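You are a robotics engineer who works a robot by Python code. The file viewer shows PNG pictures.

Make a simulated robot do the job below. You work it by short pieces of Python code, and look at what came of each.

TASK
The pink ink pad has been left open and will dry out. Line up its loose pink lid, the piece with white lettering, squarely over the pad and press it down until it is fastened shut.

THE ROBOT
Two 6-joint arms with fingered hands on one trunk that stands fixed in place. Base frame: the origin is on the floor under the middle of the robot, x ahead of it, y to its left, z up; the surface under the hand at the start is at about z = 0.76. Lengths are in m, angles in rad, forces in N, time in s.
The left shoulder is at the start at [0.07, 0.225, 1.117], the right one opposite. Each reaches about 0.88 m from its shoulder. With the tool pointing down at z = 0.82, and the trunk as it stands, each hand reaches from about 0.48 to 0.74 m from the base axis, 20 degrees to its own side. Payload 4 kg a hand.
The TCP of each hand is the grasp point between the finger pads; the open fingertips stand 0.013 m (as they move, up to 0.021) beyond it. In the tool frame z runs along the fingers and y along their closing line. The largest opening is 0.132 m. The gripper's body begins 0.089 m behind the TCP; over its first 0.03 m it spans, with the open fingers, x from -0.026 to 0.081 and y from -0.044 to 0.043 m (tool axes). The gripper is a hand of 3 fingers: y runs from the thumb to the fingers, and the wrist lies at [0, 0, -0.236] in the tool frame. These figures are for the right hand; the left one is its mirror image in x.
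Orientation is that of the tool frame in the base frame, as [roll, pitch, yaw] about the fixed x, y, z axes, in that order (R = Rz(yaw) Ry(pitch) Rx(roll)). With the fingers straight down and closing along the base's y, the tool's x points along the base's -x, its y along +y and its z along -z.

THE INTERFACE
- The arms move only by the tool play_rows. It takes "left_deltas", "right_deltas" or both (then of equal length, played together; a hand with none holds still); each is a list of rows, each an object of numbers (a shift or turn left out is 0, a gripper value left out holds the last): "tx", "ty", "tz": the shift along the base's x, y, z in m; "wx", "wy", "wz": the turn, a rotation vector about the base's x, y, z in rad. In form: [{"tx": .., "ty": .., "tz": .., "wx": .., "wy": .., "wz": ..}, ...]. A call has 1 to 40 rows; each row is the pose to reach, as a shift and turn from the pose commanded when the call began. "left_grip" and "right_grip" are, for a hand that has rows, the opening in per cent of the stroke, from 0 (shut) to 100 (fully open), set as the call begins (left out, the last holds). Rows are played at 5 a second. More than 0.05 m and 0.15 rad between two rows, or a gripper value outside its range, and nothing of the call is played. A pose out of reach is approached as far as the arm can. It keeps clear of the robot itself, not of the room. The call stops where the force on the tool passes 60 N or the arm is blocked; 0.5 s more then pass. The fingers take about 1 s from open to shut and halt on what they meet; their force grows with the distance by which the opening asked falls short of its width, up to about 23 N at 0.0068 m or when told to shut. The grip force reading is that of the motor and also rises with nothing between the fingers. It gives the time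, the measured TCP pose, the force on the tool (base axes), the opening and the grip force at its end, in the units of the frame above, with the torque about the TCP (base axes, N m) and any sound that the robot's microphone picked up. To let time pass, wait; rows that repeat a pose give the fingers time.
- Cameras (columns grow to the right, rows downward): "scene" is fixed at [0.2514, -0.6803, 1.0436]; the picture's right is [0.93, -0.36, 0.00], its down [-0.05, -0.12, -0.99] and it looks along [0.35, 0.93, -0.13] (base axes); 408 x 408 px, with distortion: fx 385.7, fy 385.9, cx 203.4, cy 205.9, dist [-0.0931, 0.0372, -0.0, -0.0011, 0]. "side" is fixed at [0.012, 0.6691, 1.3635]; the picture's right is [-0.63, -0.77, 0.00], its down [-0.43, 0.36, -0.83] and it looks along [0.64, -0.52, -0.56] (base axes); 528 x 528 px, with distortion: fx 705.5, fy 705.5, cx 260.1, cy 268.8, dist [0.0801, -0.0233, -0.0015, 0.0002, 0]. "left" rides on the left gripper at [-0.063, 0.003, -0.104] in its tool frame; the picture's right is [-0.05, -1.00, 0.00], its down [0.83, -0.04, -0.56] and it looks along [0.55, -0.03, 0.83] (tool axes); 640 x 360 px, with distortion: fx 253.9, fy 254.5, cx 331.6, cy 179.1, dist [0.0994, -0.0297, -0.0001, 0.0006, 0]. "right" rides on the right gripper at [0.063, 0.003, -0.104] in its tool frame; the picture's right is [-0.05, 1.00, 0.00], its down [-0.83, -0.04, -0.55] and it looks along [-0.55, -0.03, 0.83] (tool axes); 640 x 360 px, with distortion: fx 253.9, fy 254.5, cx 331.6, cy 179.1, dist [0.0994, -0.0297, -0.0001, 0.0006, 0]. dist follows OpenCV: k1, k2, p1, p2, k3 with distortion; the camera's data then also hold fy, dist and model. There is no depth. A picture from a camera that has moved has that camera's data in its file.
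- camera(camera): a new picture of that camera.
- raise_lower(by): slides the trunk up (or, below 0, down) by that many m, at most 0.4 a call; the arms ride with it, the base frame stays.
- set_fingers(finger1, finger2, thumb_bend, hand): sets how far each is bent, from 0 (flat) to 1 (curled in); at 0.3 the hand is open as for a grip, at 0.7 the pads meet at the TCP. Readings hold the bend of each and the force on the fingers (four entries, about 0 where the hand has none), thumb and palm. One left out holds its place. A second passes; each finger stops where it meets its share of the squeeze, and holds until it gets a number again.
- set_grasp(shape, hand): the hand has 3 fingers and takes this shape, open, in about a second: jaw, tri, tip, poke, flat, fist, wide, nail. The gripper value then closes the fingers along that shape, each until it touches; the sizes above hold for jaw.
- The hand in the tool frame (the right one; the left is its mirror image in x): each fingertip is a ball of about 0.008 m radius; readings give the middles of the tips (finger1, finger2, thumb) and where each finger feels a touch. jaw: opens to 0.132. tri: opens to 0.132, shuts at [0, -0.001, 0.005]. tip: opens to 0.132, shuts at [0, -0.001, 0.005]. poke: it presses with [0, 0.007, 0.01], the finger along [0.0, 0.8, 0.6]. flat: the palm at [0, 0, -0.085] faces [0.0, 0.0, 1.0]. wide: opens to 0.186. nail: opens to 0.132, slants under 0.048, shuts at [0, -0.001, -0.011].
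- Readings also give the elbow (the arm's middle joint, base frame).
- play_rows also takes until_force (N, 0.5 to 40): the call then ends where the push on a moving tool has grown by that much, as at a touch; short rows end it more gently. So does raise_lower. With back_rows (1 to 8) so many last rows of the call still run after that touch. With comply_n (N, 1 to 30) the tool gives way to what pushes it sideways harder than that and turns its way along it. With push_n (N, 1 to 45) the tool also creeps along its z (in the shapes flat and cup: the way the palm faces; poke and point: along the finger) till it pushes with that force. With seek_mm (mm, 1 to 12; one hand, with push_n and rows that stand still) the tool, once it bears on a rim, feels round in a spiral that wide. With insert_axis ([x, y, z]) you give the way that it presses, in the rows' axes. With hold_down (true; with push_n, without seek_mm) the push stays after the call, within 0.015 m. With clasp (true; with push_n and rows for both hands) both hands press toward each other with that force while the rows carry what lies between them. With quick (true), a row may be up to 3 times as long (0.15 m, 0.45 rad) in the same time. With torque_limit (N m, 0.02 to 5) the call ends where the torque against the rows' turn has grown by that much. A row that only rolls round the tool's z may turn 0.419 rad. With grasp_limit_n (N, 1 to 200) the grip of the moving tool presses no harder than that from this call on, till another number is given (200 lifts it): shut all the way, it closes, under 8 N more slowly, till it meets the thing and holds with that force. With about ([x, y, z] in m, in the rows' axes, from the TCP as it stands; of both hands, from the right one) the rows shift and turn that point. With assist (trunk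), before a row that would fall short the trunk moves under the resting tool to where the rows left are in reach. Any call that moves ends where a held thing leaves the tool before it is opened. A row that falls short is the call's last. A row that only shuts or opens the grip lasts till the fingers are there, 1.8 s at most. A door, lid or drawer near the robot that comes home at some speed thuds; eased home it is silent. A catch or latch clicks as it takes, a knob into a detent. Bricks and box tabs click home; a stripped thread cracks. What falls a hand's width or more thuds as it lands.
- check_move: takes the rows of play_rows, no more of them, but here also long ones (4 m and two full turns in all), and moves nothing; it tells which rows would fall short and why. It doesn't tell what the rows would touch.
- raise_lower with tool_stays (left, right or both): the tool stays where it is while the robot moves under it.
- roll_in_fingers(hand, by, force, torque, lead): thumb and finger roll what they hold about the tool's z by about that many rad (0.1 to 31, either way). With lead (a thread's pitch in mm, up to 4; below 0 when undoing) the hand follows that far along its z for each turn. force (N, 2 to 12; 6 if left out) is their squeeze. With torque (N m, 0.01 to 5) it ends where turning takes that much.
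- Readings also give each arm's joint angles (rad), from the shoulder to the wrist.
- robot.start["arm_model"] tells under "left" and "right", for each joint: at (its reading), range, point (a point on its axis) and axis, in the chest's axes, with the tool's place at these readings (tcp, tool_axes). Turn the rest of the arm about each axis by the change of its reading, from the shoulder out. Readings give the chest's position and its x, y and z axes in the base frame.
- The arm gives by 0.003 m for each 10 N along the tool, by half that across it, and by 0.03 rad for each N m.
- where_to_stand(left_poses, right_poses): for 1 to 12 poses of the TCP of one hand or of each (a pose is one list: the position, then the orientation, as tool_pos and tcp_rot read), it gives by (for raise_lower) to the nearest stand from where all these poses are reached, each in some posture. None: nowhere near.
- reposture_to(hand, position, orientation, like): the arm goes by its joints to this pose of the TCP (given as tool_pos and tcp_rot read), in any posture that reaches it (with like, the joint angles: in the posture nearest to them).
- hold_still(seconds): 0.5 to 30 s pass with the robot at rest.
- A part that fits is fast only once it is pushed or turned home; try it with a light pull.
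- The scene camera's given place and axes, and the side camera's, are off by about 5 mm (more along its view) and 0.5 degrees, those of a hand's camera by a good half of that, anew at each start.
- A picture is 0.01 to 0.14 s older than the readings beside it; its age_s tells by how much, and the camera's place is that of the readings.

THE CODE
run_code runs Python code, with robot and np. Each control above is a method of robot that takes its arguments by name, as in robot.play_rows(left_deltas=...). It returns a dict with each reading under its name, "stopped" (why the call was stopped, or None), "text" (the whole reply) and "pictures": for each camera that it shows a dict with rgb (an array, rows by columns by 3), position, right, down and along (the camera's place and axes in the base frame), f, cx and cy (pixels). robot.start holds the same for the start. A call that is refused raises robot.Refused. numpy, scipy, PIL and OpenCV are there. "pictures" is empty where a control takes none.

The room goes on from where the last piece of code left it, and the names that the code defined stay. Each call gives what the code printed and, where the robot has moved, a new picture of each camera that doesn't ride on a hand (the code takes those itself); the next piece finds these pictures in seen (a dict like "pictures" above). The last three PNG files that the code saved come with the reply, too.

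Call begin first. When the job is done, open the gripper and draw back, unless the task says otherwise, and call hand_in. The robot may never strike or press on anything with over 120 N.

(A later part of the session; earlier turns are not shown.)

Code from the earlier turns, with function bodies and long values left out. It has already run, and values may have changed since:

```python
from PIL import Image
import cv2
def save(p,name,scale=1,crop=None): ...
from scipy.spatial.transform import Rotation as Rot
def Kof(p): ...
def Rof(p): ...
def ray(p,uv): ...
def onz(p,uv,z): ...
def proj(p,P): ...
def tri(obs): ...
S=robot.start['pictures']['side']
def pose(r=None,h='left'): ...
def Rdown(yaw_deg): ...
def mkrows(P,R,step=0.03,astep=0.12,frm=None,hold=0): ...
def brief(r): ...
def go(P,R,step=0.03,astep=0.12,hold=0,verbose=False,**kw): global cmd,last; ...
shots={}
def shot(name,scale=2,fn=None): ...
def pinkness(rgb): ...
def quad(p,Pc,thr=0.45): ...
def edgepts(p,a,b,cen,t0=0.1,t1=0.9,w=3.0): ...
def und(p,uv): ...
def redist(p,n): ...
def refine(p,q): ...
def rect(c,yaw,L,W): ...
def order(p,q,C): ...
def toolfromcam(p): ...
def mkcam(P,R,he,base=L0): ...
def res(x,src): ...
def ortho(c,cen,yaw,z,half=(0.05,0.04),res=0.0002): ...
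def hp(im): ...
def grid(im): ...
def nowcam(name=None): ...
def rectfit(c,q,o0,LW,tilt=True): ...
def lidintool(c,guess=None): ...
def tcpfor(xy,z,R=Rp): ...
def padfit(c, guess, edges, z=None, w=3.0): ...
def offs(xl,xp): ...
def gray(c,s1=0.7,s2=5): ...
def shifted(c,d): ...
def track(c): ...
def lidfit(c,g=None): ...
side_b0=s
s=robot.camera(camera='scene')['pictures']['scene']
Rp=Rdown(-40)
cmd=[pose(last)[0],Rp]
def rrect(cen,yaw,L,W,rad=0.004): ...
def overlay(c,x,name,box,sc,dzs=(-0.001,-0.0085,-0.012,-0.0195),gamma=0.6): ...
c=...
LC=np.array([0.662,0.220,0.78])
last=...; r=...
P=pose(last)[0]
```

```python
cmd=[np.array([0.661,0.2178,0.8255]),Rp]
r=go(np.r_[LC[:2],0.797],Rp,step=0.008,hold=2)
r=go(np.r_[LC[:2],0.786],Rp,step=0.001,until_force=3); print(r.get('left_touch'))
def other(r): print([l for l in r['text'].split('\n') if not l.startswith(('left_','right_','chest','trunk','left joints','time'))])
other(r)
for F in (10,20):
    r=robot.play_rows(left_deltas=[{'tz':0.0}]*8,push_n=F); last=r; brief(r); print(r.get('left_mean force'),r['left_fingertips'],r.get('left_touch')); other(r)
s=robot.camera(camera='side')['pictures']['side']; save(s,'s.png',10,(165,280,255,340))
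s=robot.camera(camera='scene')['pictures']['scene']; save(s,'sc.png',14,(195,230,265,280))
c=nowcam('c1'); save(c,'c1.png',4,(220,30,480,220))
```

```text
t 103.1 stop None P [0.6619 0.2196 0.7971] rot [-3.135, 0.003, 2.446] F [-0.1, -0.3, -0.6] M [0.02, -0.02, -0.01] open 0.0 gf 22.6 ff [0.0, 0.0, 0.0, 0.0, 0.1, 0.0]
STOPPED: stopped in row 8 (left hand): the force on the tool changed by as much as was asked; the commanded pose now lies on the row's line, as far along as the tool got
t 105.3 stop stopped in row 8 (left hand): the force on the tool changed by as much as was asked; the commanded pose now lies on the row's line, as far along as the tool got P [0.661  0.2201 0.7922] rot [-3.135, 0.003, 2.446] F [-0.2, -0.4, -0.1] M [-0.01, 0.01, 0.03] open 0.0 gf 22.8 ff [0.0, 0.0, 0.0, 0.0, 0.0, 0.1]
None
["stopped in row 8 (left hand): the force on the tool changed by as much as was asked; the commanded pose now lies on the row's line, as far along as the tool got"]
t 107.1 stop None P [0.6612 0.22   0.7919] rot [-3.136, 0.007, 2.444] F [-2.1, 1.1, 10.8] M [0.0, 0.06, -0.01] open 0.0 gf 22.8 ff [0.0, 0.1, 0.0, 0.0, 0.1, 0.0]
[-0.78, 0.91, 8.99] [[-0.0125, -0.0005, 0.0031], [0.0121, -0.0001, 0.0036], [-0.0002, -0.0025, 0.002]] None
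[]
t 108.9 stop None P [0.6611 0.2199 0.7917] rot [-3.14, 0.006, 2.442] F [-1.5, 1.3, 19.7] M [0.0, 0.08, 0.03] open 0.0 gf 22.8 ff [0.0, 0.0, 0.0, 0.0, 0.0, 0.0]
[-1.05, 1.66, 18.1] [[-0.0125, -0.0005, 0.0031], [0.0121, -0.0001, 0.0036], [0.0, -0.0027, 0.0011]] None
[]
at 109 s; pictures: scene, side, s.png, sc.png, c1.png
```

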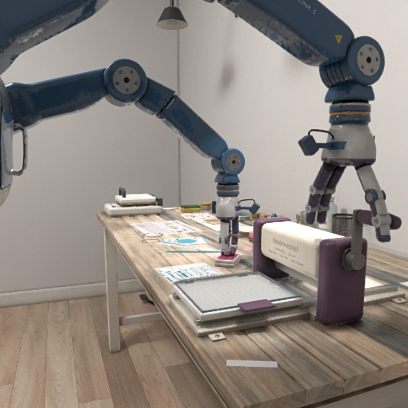

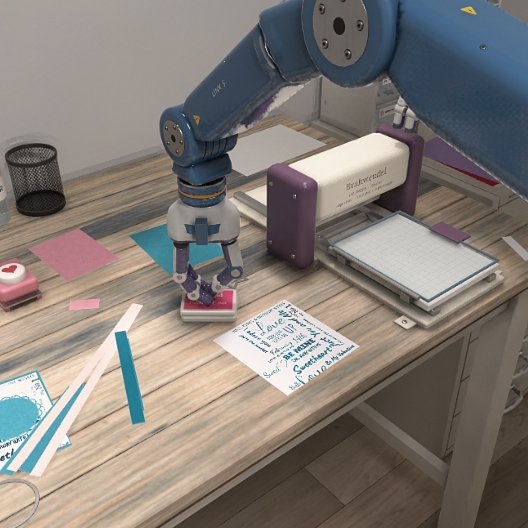

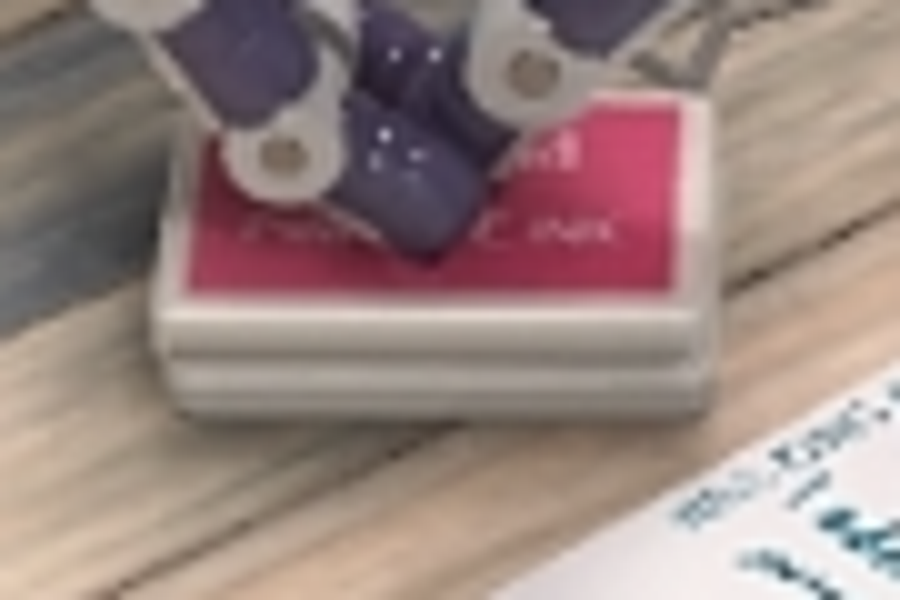

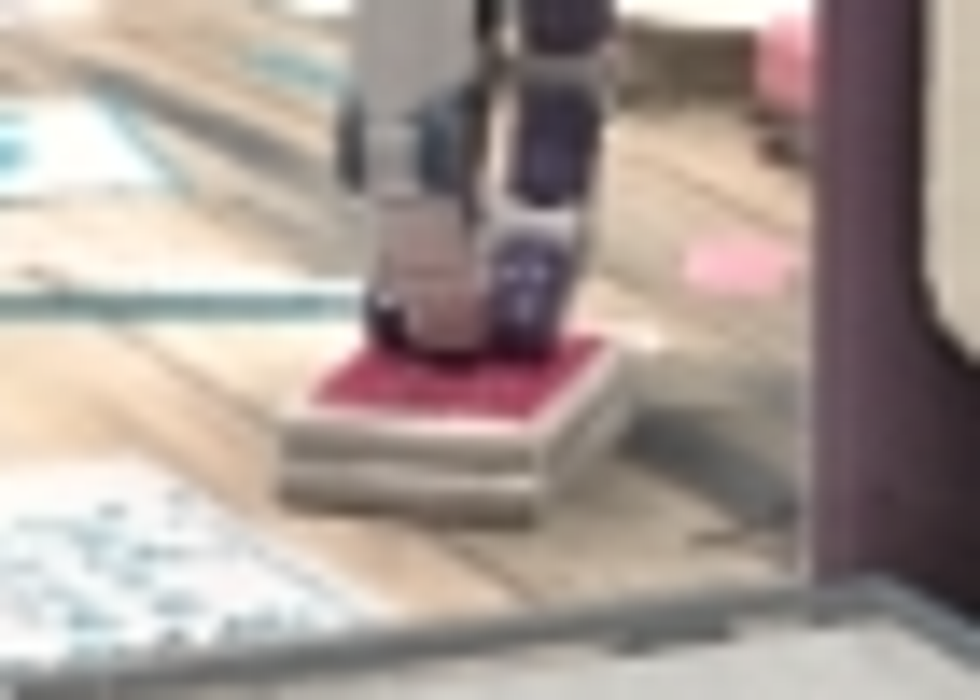

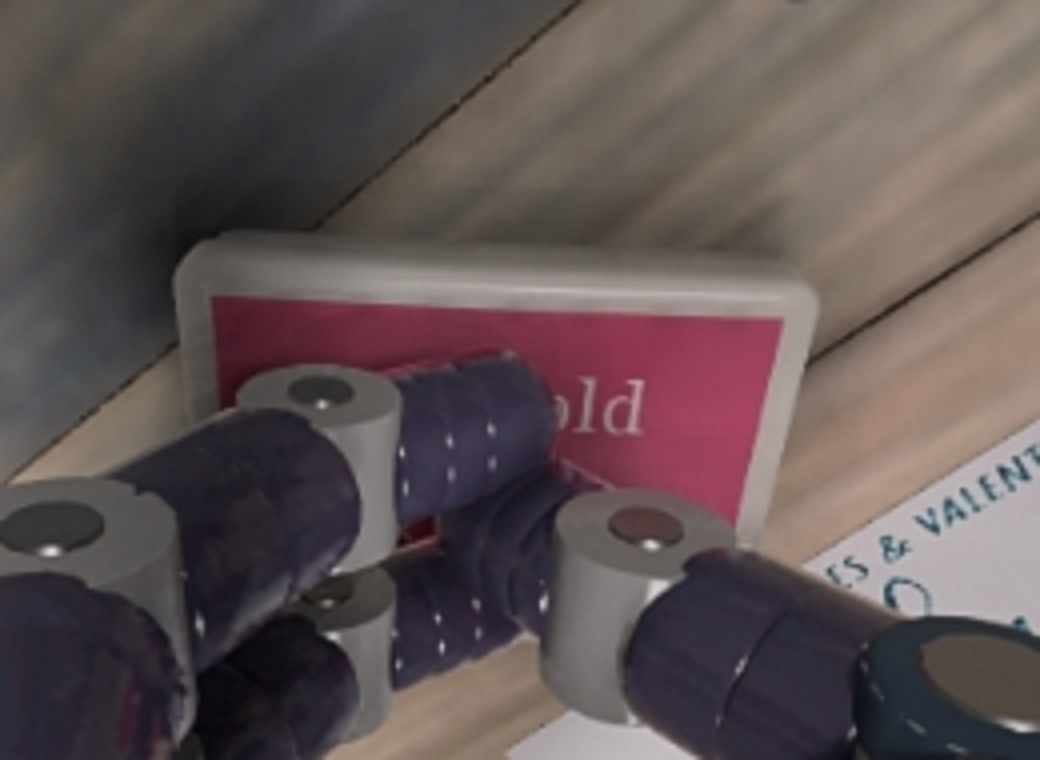

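```python
for F in (30,40):
    r=robot.play_rows(left_deltas=[{'tz':0.0}]*8,push_n=F); last=r; brief(r); print(r.get('left_mean force'),r['left_fingertips'],r.get('left_touch')); other(r)
    if 'click' in r['text'] or r['left_tool_pos'][2]<0.7895: break
s=robot.camera(camera='side')['pictures']['side']; save(s,'s.png',10,(165,280,255,340))
s=robot.camera(camera='scene')['pictures']['scene']; save(s,'sc.png',14,(195,230,265,280))
c=nowcam('c2'); save(c,'c2.png',4,(220,30,480,220))
```

```text
t 110.7 stop None P [0.6622 0.2202 0.7913] rot [3.141, 0.009, 2.441] F [-3.0, 3.0, 30.5] M [-0.02, 0.17, -0.05] open 0.0 gf 23.3 ff [0.1, 0.0, 0.0, 0.1, 31.9, 0.0]
[-2.17, 2.22, 28.7] [[-0.0125, -0.0005, 0.0031], [0.0121, -0.0001, 0.0036], [0.0, -0.0027, 0.0011]] [None, None, [0.0009, -0.0027, 0.0068]]
[]
t 112.5 stop None P [0.6622 0.2202 0.7909] rot [3.137, 0.011, 2.443] F [-5.0, 1.7, 39.3] M [0.0, 0.26, -0.03] open 0.0 gf 22.7 ff [0.0, 19.3, 0.0, 0.0, 37.2, 0.0]
[-3.31, 2.91, 38.29] [[-0.0125, -0.0005, 0.0031], [0.0118, -0.0003, 0.0022], [0.0, -0.0027, 0.0011]] [None, [0.0112, -0.0016, 0.0075], [0.0017, -0.0032, 0.0068]]
[]
at 113 s; pictures: scene, side, s.png, sc.png, c2.png
```

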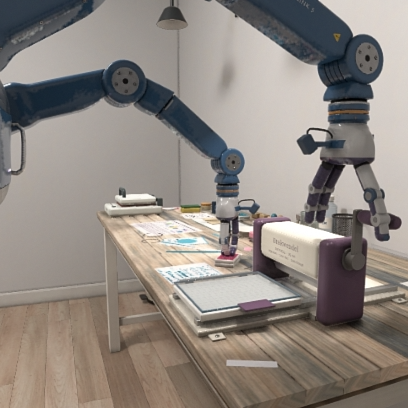

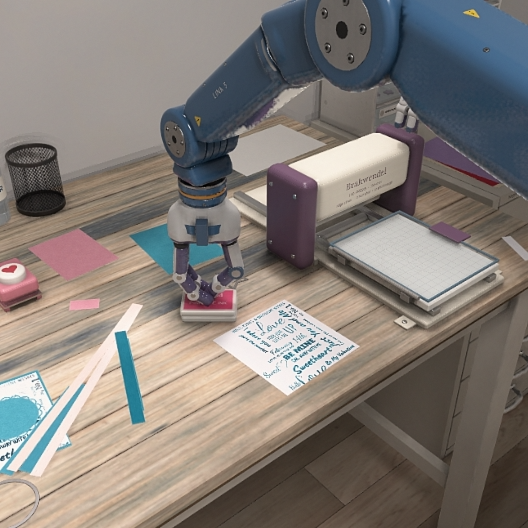

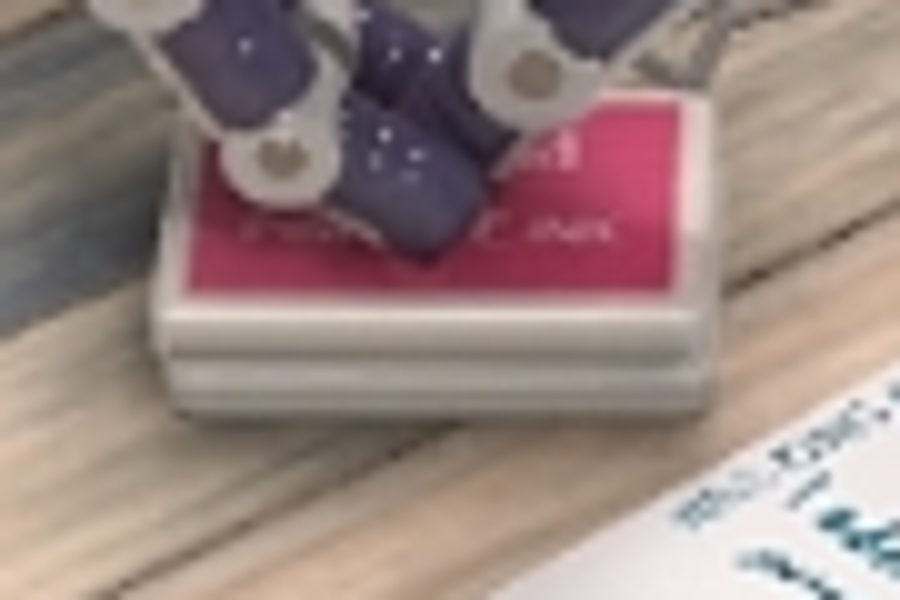

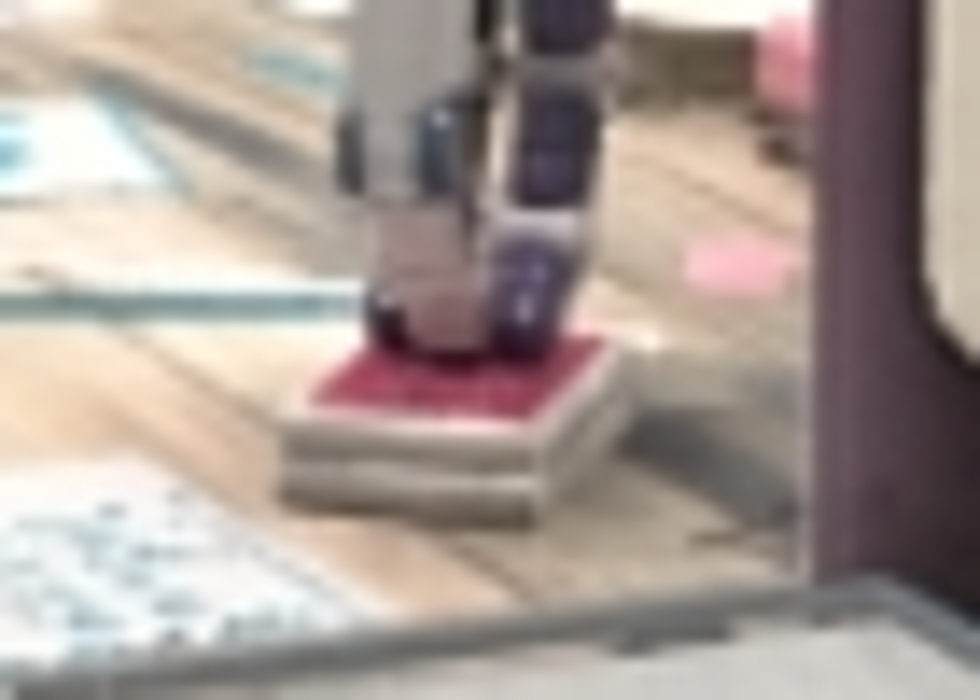

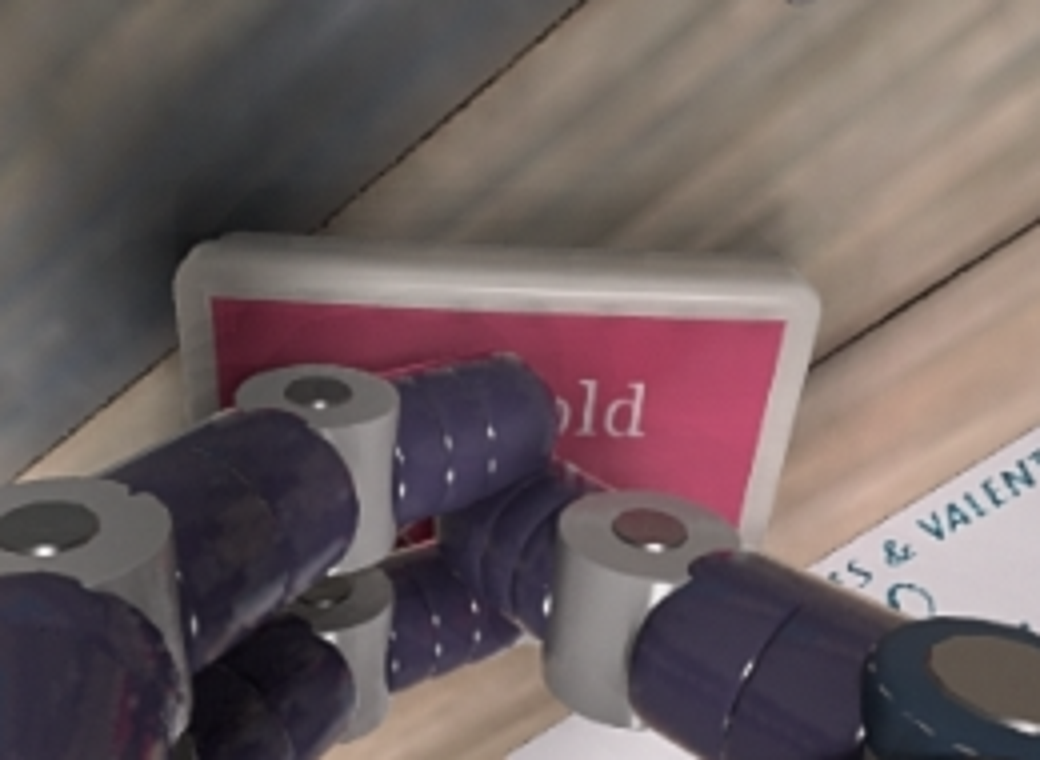

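```python
r=robot.play_rows(left_deltas=[{'tz':z} for z in (0.004,0.008,0.012,0.02,0.03,0.04,0.04)]); last=r; brief(r); other(r)
cmd=[pose(r)[0],Rp]
def enh(rgb,box,sc,lo,hi):
    im=np.array(Image.fromarray(np.asarray(rgb).astype(np.uint8)).crop(box).resize(((box[2]-box[0])*sc,(box[3]-box[1])*sc),Image.LANCZOS)).astype(float)
    return (np.clip((im-lo)/(hi-lo),0,1)*255).astype(np.uint8)
a=enh(shots['a1']['rgb'],(270,15,450,100),7,70,200); b=enh(shots['pad4']['rgb'],(250,75,430,175),7,90,220)
Image.fromarray(np.vstack([a,b])).save('e1.png')
a=enh(S['rgb'],(188,288,258,328),14,120,255); b=enh(side_b0['rgb'],(188,284,258,328),14,120,255)
Image.fromarray(np.vstack([a,b])).save('e2.png')
a=enh(shots['pad3']['rgb'],(255,40,410,195),7,90,220);Image.fromarray(a).save('e3.png')
```

```text
t 114.3 stop None P [0.6629 0.2203 0.8095] rot [-3.134, 0.006, 2.442] F [0.3, -0.4, 0.0] M [0.0, 0.0, 0.0] open 0.0 gf 22.6 ff [0.0, 0.0, 0.1, 0.0, 0.0, 0.0]
[]
at 114 s; pictures: scene, side, e1.png, e2.png, e3.png
```

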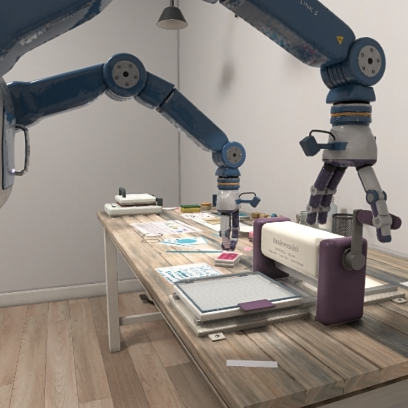

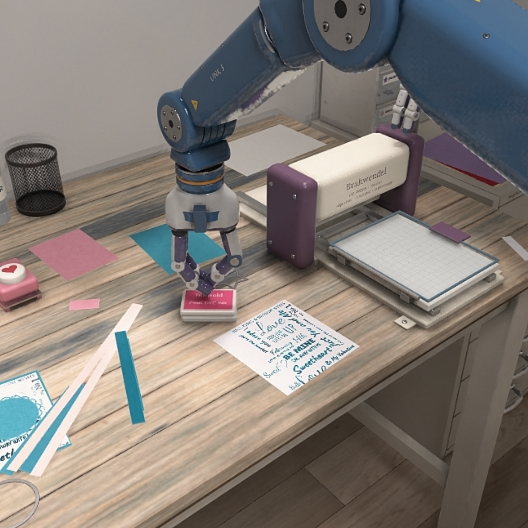

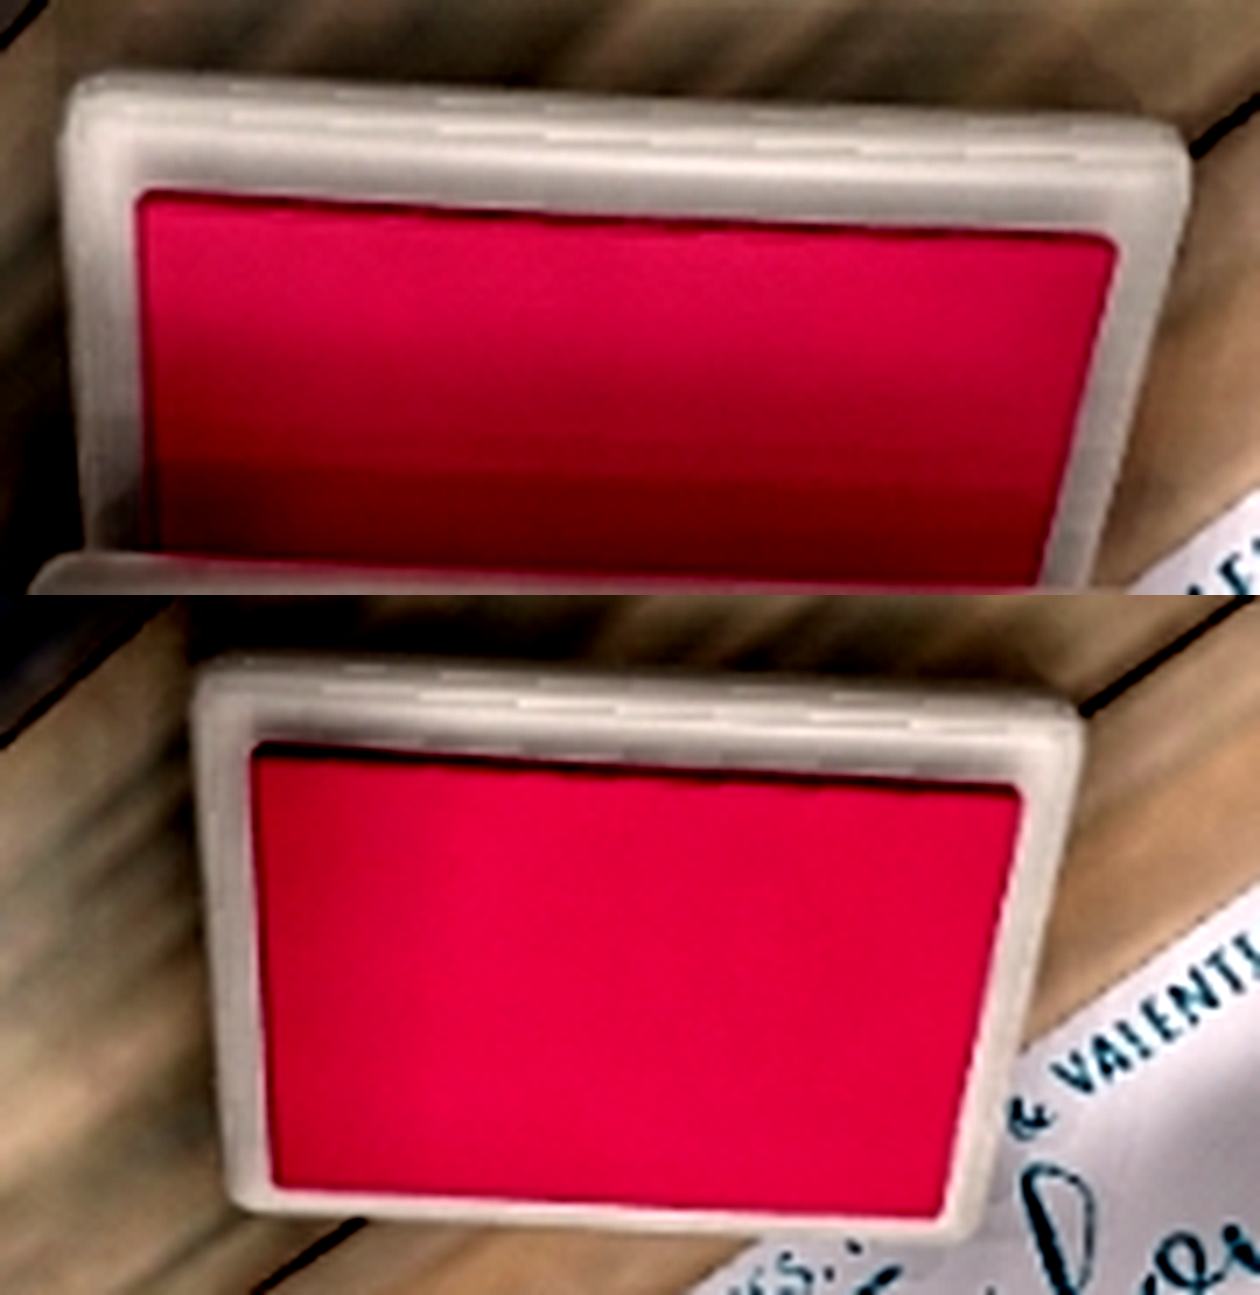

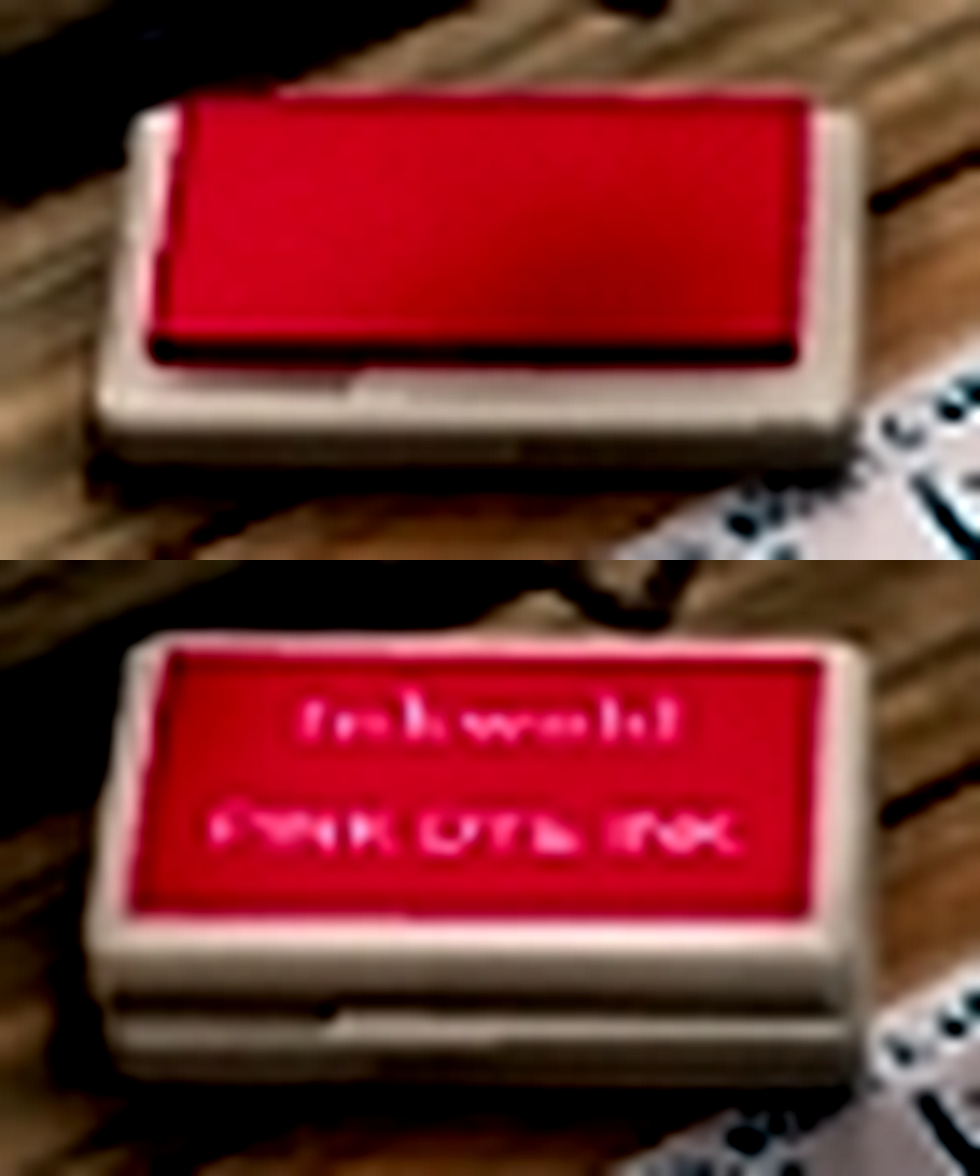

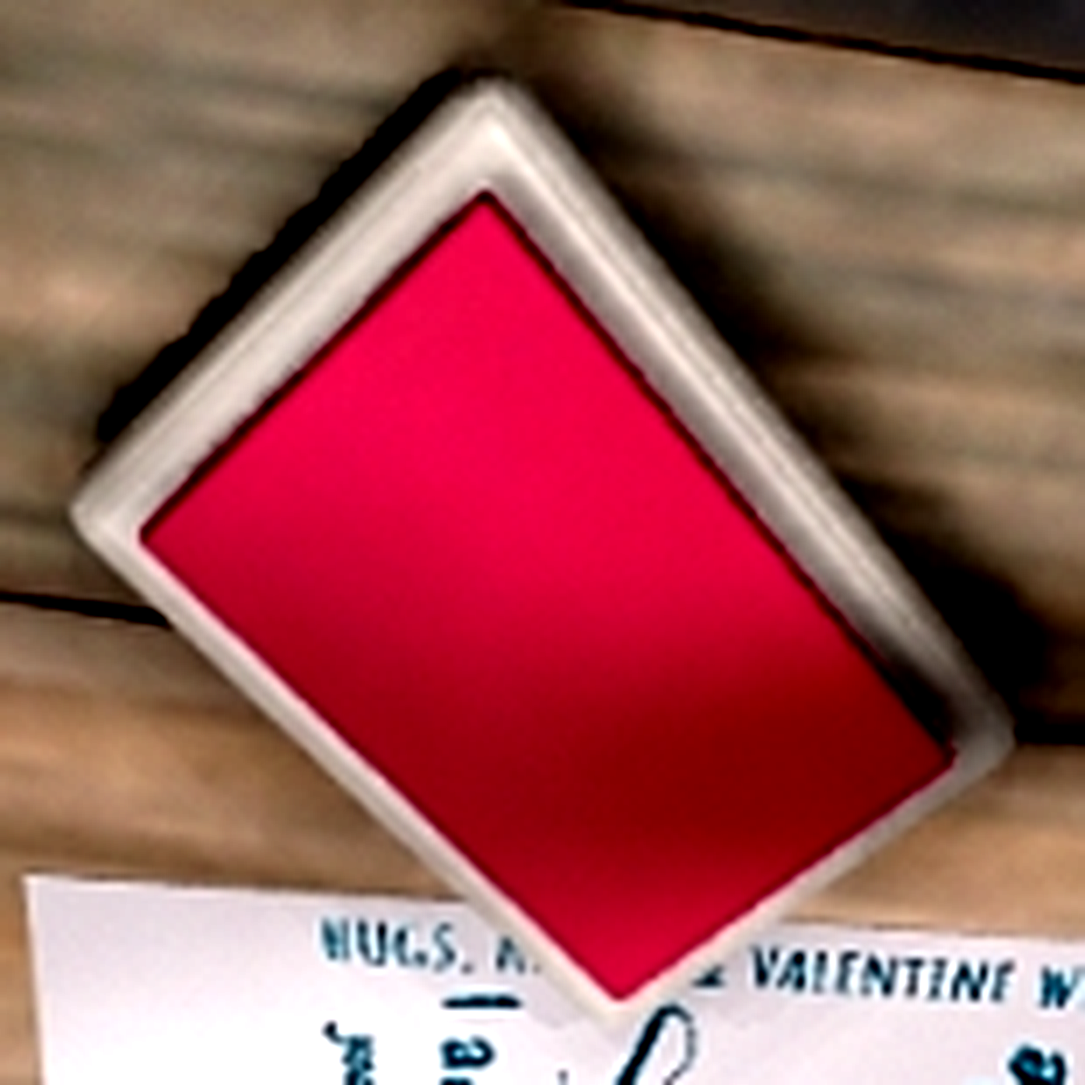

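```python
def Rtilt(yaw,th):
    R=Rdown(yaw); d=R.apply([-1,0,0]); ax=np.cross([0,0,1],d)
    return Rot.from_rotvec(np.radians(th)*ax)*R
def hd(a): return np.array([np.cos(np.radians(a)),np.sin(np.radians(a)),0])
print(Rtilt(-220,50).apply([0,0,-1]))
r=go((0.63,0.25,0.85),Rp,left_grip=100)
r=go((0.63,0.25,0.85),Rdown(-130))
r=go((0.63,0.25,0.85),Rdown(-220),hold=1)
PA=np.r_[(LC+0.03*hd(140))[:2],0.792]
print(robot.check_move(left_deltas=mkrows(PA,Rtilt(-220,50)))['text'])
PB=np.r_[(LC+0.045*hd(230))[:2],0.792]
print(robot.check_move(left_deltas=mkrows(PB,Rtilt(-130,45)))['text'])
print(last['left_joint angles'])
```

```text
[-0.5868  0.4924  0.6428]
t 115.3 stop None P [0.6305 0.2506 0.85  ] rot [-3.133, 0.007, 2.444] F [-0.1, 0.2, 0.7] M [-0.02, 0.0, 0.03] open 0.1319 gf 0.1 ff [0.0, 0.1, 0.1, 0.0, 0.0, 0.0]
t 118.6 stop None P [0.6305 0.2495 0.8512] rot [-3.138, 0.004, 0.871] F [-0.4, -0.6, -0.1] M [0.01, -0.01, 0.0] open 0.1308 gf 0.1 ff [0.0, 0.1, 0.0, 0.0, 0.0, 0.0]
t 121.8 stop None P [0.6293 0.2507 0.8492] rot [3.138, 0.004, -0.7] F [0.4, -0.4, -0.3] M [-0.02, 0.02, 0.04] open 0.1308 gf 0.0 ff [0.1, 0.0, 0.0, 0.0, 0.1, 0.1]
left hand would fall short: row 5, 6, 7, 8 (row 5: joint 6 at its end (1 is at the shoulder); short by 0.006 m and 0.087 rad; another posture of the arm reaches the last pose; with assist the robot looks for a place from which the rows are in reach)
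left fingertips at the last pose, as now bent (base frame): [[0.587, 0.185, 0.779], [0.599, 0.175, 0.798], [0.688, 0.295, 0.789]]
left hand would fall short: row 12, 13, 14, 15 (row 12: the arm would meet the robot's body; short by 0.007 m and 0.14 rad; the last pose is in reach with the trunk moved by 0.1 m; with assist the robot looks for a place from which the rows are in reach)
left fingertips at the last pose, as now bent (base frame): [[0.685, 0.134, 0.78], [0.696, 0.147, 0.797], [0.576, 0.235, 0.789]]
[2.196, 0.058, 0.0, 1.33, -0.044, -0.852, -2.288]
at 122 s; pictures: scene, side
```

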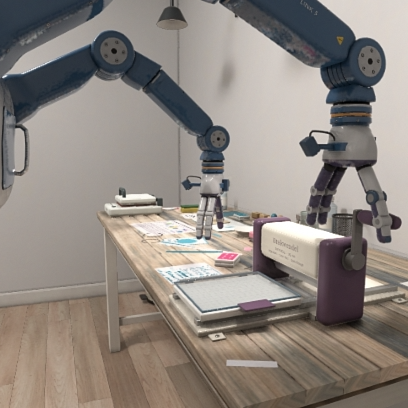

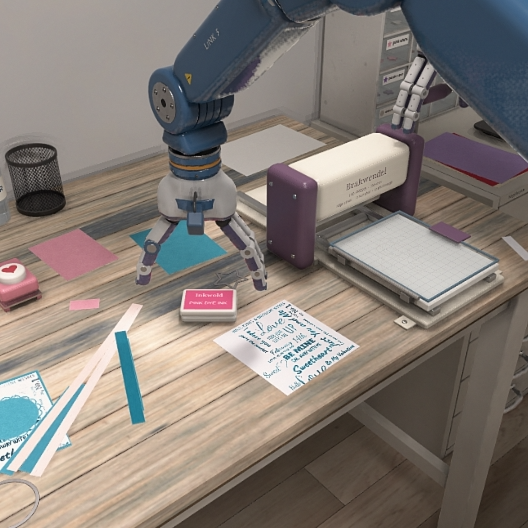

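```python
for yaw,d in [(-220,0.03),(-200,0.04),(-180,0.05),(-130,0.05)]:
    for th in (25,33,42):
        P=np.r_[(LC+d*hd(yaw))[:2],0.79]
        t=robot.check_move(left_deltas=mkrows(P,Rtilt(yaw,th)))['text'].split('\n')[0]
        print(yaw,th,t[:200])
```

```text
-220 25 every row is in reach
-220 33 left hand would fall short: row 5 (row 5: joint 6 at its end (1 is at the shoulder); short by 0.014 m and 0.14 rad; another posture of the arm reaches the last pose; with assist the robot looks for a 
-220 42 left hand would fall short: row 5, 6, 7 (row 5: joint 6 at its end (1 is at the shoulder); short by 0.006 m and 0.07 rad; another posture of the arm reaches the last pose; with assist the robot looks 
-200 25 every row is in reach
-200 33 left hand would fall short: row 6 (row 6: joint 6 at its end (1 is at the shoulder); short by 0.012 m and 0.122 rad; another posture of the arm reaches the last pose; with assist the robot looks for a
-200 42 left hand would fall short: row 5, 6, 7 (row 5: joint 6 at its end (1 is at the shoulder); short by 0.005 m and 0.07 rad; another posture of the arm reaches the last pose; with assist the robot looks 
-180 25 every row is in reach
-180 33 left hand would fall short: row 7, 8 (row 7: the arm can't take that pose from this posture; short by 0.008 m and 0.105 rad; another posture of the arm reaches the last pose; with assist the robot loo
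-180 42 left hand would fall short: row 7, 8, 9 (row 7: joint 6 at its end (1 is at the shoulder); short by 0.011 m and 0.14 rad; another posture of the arm reaches the last pose; with assist the robot looks 
-130 25 every row is in reach
-130 33 left hand would fall short: row 13, 14 (row 13: the arm would meet the robot's body; short by 0.006 m and 0.105 rad; the last pose is in reach with the trunk moved by 0.1 m; with assist the robot look
-130 42 left hand would fall short: row 12, 13, 14, 15 (row 12: the arm would meet the robot's body; short by 0.006 m and 0.122 rad; the last pose is in reach with the trunk moved by 0.15 m; with assist the r
at 122 s; pictures: scene, side
```

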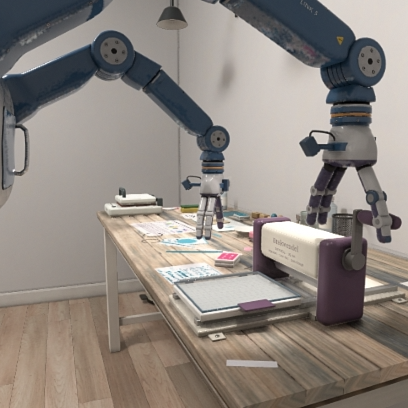

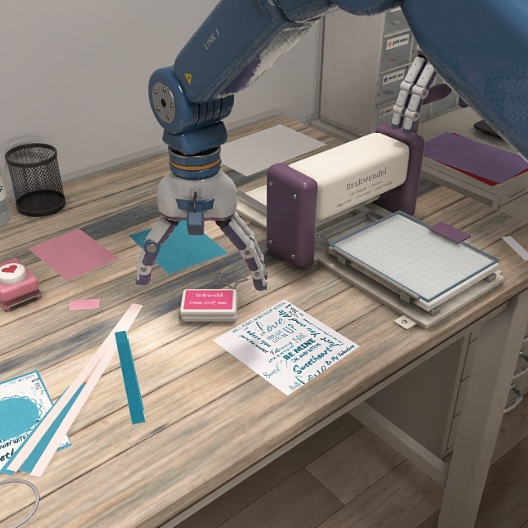

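```python
def safego(P,R,**kw):
    t=robot.check_move(left_deltas=mkrows(P,R))['text'].split('\n')[0]
    if 'every row' not in t: print('NOT MOVED',t); return None
    return go(P,R,**kw)
def seam(name,box=(-70,-50,70,35),sc=8,lo=40,hi=210):
    c=nowcam(name); u,v=proj(c,LC)[0].astype(int)
    Image.fromarray(enh(c['rgb'],(u+box[0],v+box[1],u+box[2],v+box[3]),sc,lo,hi)).save(name+'.png'); return c
if safego(np.r_[(LC+0.07*hd(140))[:2],0.81],Rtilt(-220,21)):
    safego(np.r_[(LC+0.07*hd(140))[:2],0.788],Rtilt(-220,21),step=0.01,hold=2)
    seam('v1')
    safego(np.r_[(LC+0.07*hd(140))[:2],0.82],Rtilt(-220,15))
    safego(np.r_[(LC+0.08*hd(180))[:2],0.82],Rtilt(-180,15))
    if safego(np.r_[(LC+0.08*hd(230))[:2],0.82],Rtilt(-130,20)):
        safego(np.r_[(LC+0.08*hd(230))[:2],0.788],Rtilt(-130,20),step=0.01,hold=2)
        seam('v2')
```

```text
t 123.5 stop None P [0.6075 0.2639 0.8103] rot [-3.14, -0.357, -0.704] F [-0.1, 0.6, -0.7] M [-0.03, 0.02, 0.0] open 0.1308 gf 0.1 ff [0.1, 0.0, 0.0, 0.0, 0.0, 0.0]
t 124.6 stop None P [0.607  0.2652 0.7874] rot [-3.14, -0.357, -0.702] F [-0.7, 0.4, -0.5] M [0.02, -0.01, -0.05] open 0.1308 gf 0.1 ff [0.0, 0.0, 0.0, 0.0, 0.0, 0.1]
t 125.6 stop None P [0.6059 0.2667 0.8196] rot [-3.139, -0.259, -0.694] F [-0.3, 0.3, 0.6] M [-0.02, 0.02, 0.0] open 0.1308 gf 0.1 ff [0.0, 0.0, 0.1, 0.1, 0.0, 0.1]
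t 127.3 stop None P [0.5799 0.222  0.8197] rot [-3.136, -0.255, 0.002] F [0.3, -0.4, 0.3] M [-0.01, 0.03, 0.0] open 0.1308 gf 0.0 ff [0.0, 0.0, 0.1, 0.0, 0.0, 0.0]
NOT MOVED left hand would fall short: row 7, 8 (row 7: the arm would meet the robot's body; short by 0.007 m and 0.087 rad; the last pose is in reach with the trunk moved by 0.1 m; with assist the robot looks for a place from which the rows are in reach)
at 127 s; pictures: scene, side, v1.png
```

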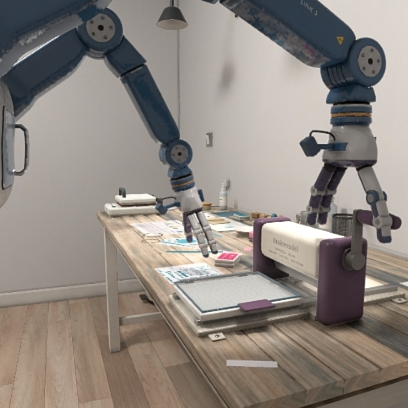

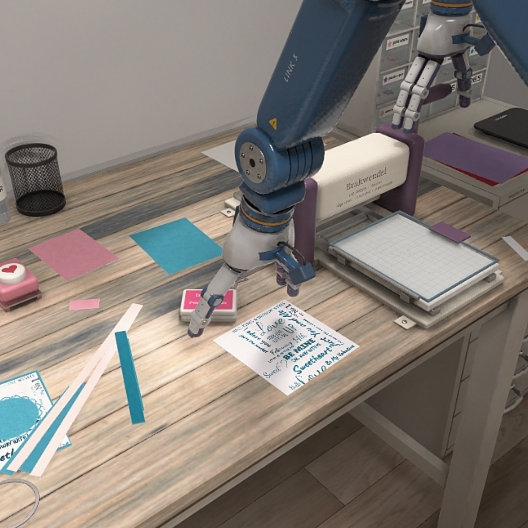

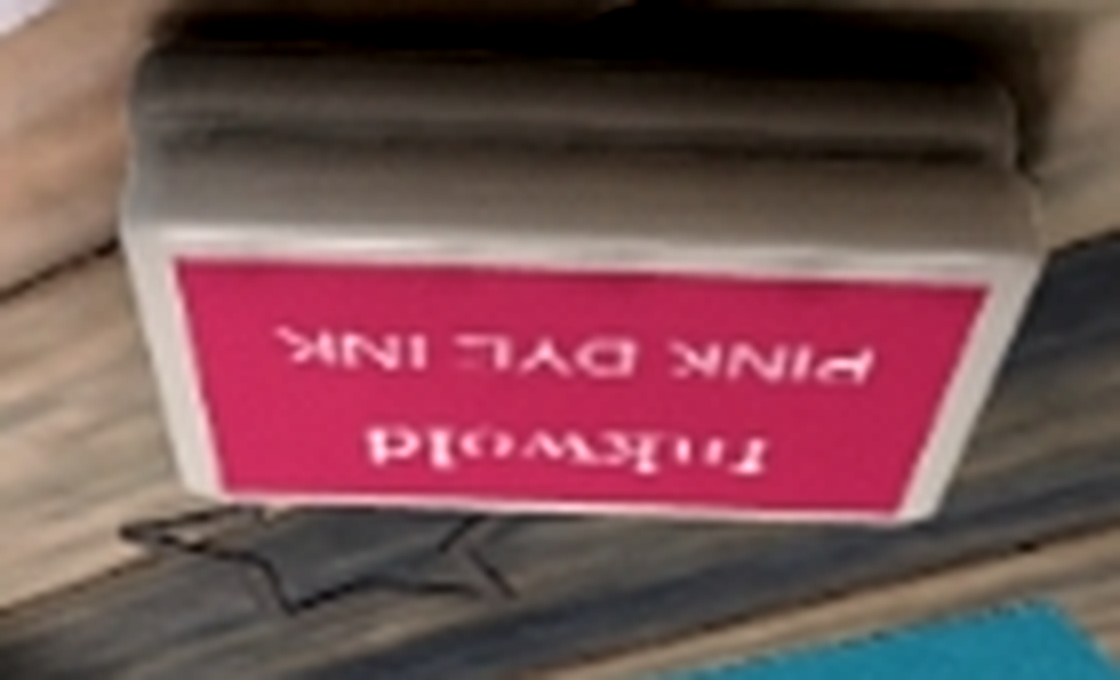

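```python
for th in (12,6,0):
    if safego(np.r_[(LC+0.085*hd(230))[:2],0.82],Rtilt(-130,th)):
        safego(np.r_[(LC+0.085*hd(230))[:2],0.788],Rtilt(-130,th),step=0.01,hold=2)
        seam('v2'); break
def wall(c,x,side,res=0.0001,depth=0.002):
    # side: outward normal angle relative to lid yaw, deg
    a=x[3]+np.radians(side); n=np.array([np.cos(a),np.sin(a),0]); t=np.array([-n[1],n[0],0])
    D=(0.0735 if side%180==0 else 0.0512)/2-depth; H=(0.0512 if side%180==0 else 0.0735)/2
    s,z=np.meshgrid(np.arange(-0.045,0.045,res),np.arange(0.004,-0.024,-res))
    P=x[:3]+n*D+s[...,None]*t+z[...,None]*[0,0,1]
    uv=proj(c,P.reshape(-1,3)).reshape(*s.shape,2).astype(np.float32)
    im=cv2.remap(np.asarray(c['rgb']).astype(np.uint8),uv[...,0],uv[...,1],cv2.INTER_CUBIC).astype(float)
    im=(np.clip((im-30)/150,0,1)**0.8*255).astype(np.uint8).copy()
    for e in (-H,H): im[::6,int(round((e+0.045)/res))]=(0,255,0)
    for zz in np.arange(0,0.021,0.005): im[int(round((0.004+zz)/res)),:20]=(255,255,0)
    return im
ims=[]
for n,side in [('v1',90),('o2',-90),('v2',180),('o1',0)]:
    c=shots[n]; x=lidfit(c,LC); ims.append(wall(c,x,side))
Image.fromarray(np.vstack(ims)).save('walls.png')
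```

```text
t 130.1 stop None P [0.6061 0.1532 0.8205] rot [-3.134, -0.205, 0.872] F [0.5, -0.1, -0.6] M [0.0, 0.02, 0.05] open 0.1308 gf 0.1 ff [0.0, 0.0, 0.0, 0.1, 0.0, 0.0]
t 131.4 stop None P [0.6061 0.1542 0.789 ] rot [-3.132, -0.205, 0.872] F [-0.3, 0.0, -0.4] M [0.0, 0.0, -0.03] open 0.1308 gf 0.0 ff [0.1, 0.0, 0.0, 0.1, 0.0, 0.0]
lid world [0.6608 0.2208 0.7794] yaw,tiltx,tilty [50.4526  0.7842 -0.3107] rms 0.05
lid world [0.6622 0.2197 0.7795] yaw,tiltx,tilty [50.4423 -0.2485  0.1585] rms 0.04
lid world [0.6606 0.2191 0.7807] yaw,tiltx,tilty [50.4225  0.1907  0.5964] rms 0.07
lid world [0.6622 0.2207 0.7799] yaw,tiltx,tilty [50.2425  0.141  -0.3255] rms 0.04
at 131 s; pictures: scene, side, v2.png, walls.png
```

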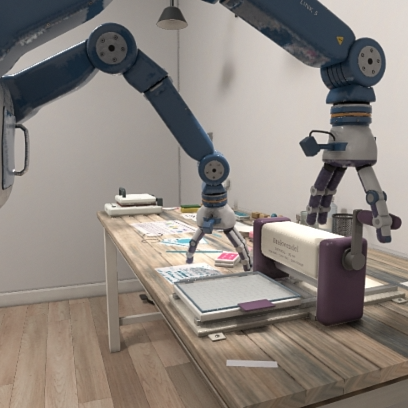

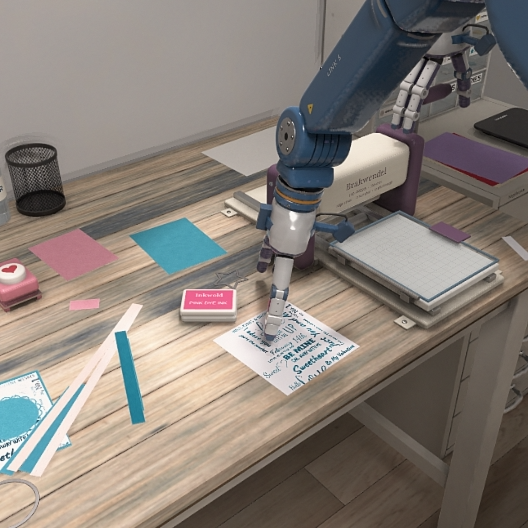

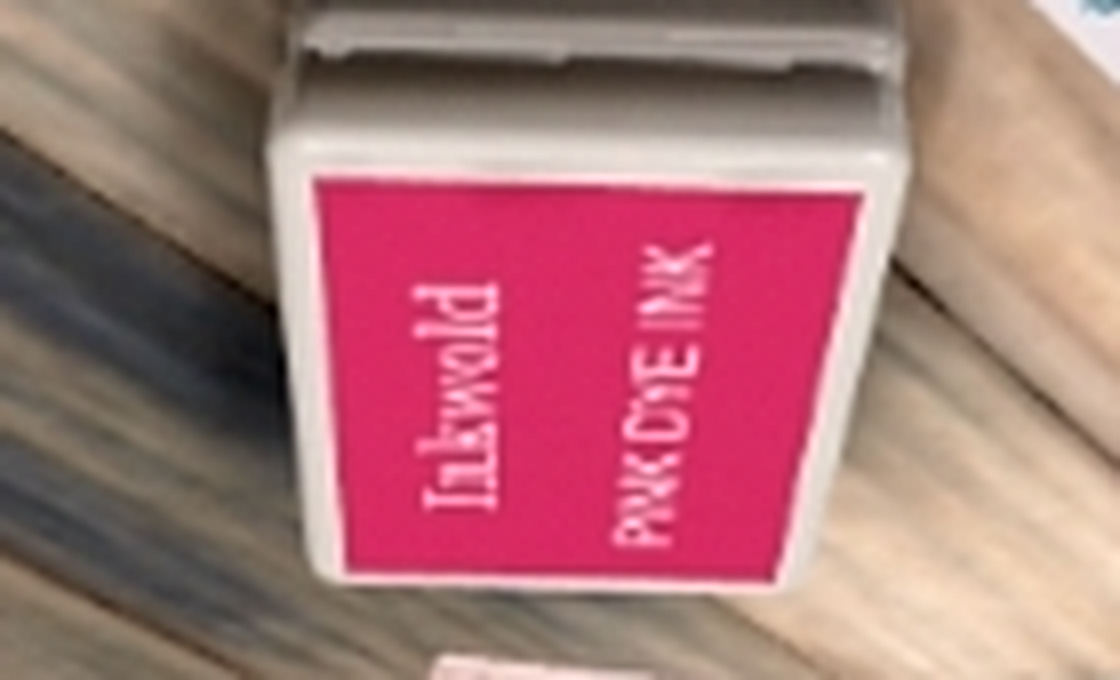

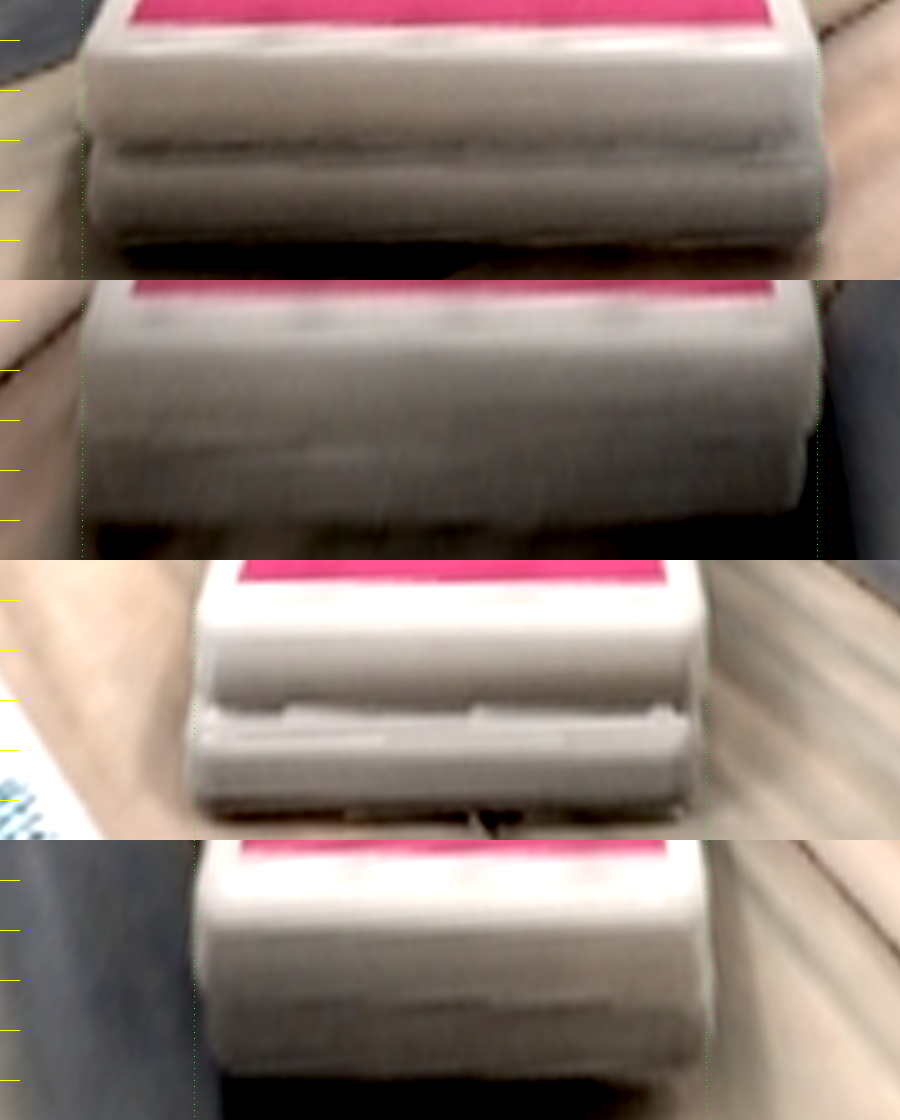

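```python
r=go(np.r_[cmd[0][:2],0.825],cmd[1],step=0.015)
r=go((0.635,0.235,0.84),Rdown(-130))
Rp=Rdown(-39.6); camdir=Rp.apply([-1,0,0]); longdir=Rp.apply([0,1,0])
r=go(np.r_[LC[:2],0.83],Rp,left_grip=66)
r=go(np.r_[LC[:2],0.80],Rp,step=0.01,hold=3); print(r['left_fingertips'])
c=nowcam('d0'); save(c,'d0.png',4,(200,30,480,220)); xl,_=lidintool(c,LC)
```

```text
t 132.5 stop None P [0.6048 0.1555 0.8248] rot [-3.134, -0.205, 0.872] F [0.0, 0.2, 0.3] M [-0.02, -0.05, 0.0] open 0.1308 gf 0.2 ff [0.0, 0.0, 0.0, 0.1, 0.1, 0.0]
t 133.7 stop None P [0.6326 0.2341 0.8403] rot [-3.139, 0.008, 0.876] F [-0.4, -0.2, 0.5] M [-0.01, -0.03, -0.02] open 0.1308 gf 0.0 ff [0.0, 0.1, 0.0, 0.0, 0.0, 0.0]
t 137.3 stop None P [0.6602 0.218  0.8295] rot [-3.136, 0.002, 2.448] F [-0.2, -0.5, 0.4] M [-0.05, 0.01, 0.02] open 0.0854 gf 0.1 ff [0.0, 0.1, 0.0, 0.1, 0.0, 0.0]
t 138.6 stop None P [0.6606 0.2201 0.7984] rot [-3.136, 0.002, 2.446] F [-0.2, -0.2, 0.6] M [0.03, -0.03, 0.0] open 0.0854 gf 0.1 ff [0.0, 0.0, 0.0, 0.1, 0.0, 0.0]
[[-0.0122, 0.0517, 0.0052], [0.0118, 0.0507, 0.0057], [-0.0002, -0.0526, 0.0054]]
lid world [0.6615 0.2199 0.7796] yaw,tiltx,tilty [50.4286 -0.245  -0.1162] rms 0.05 in tool [-0.0006  0.0002  0.0191] rel yaw 0.25467706164514653
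at 139 s; pictures: scene, side, d0.png
```

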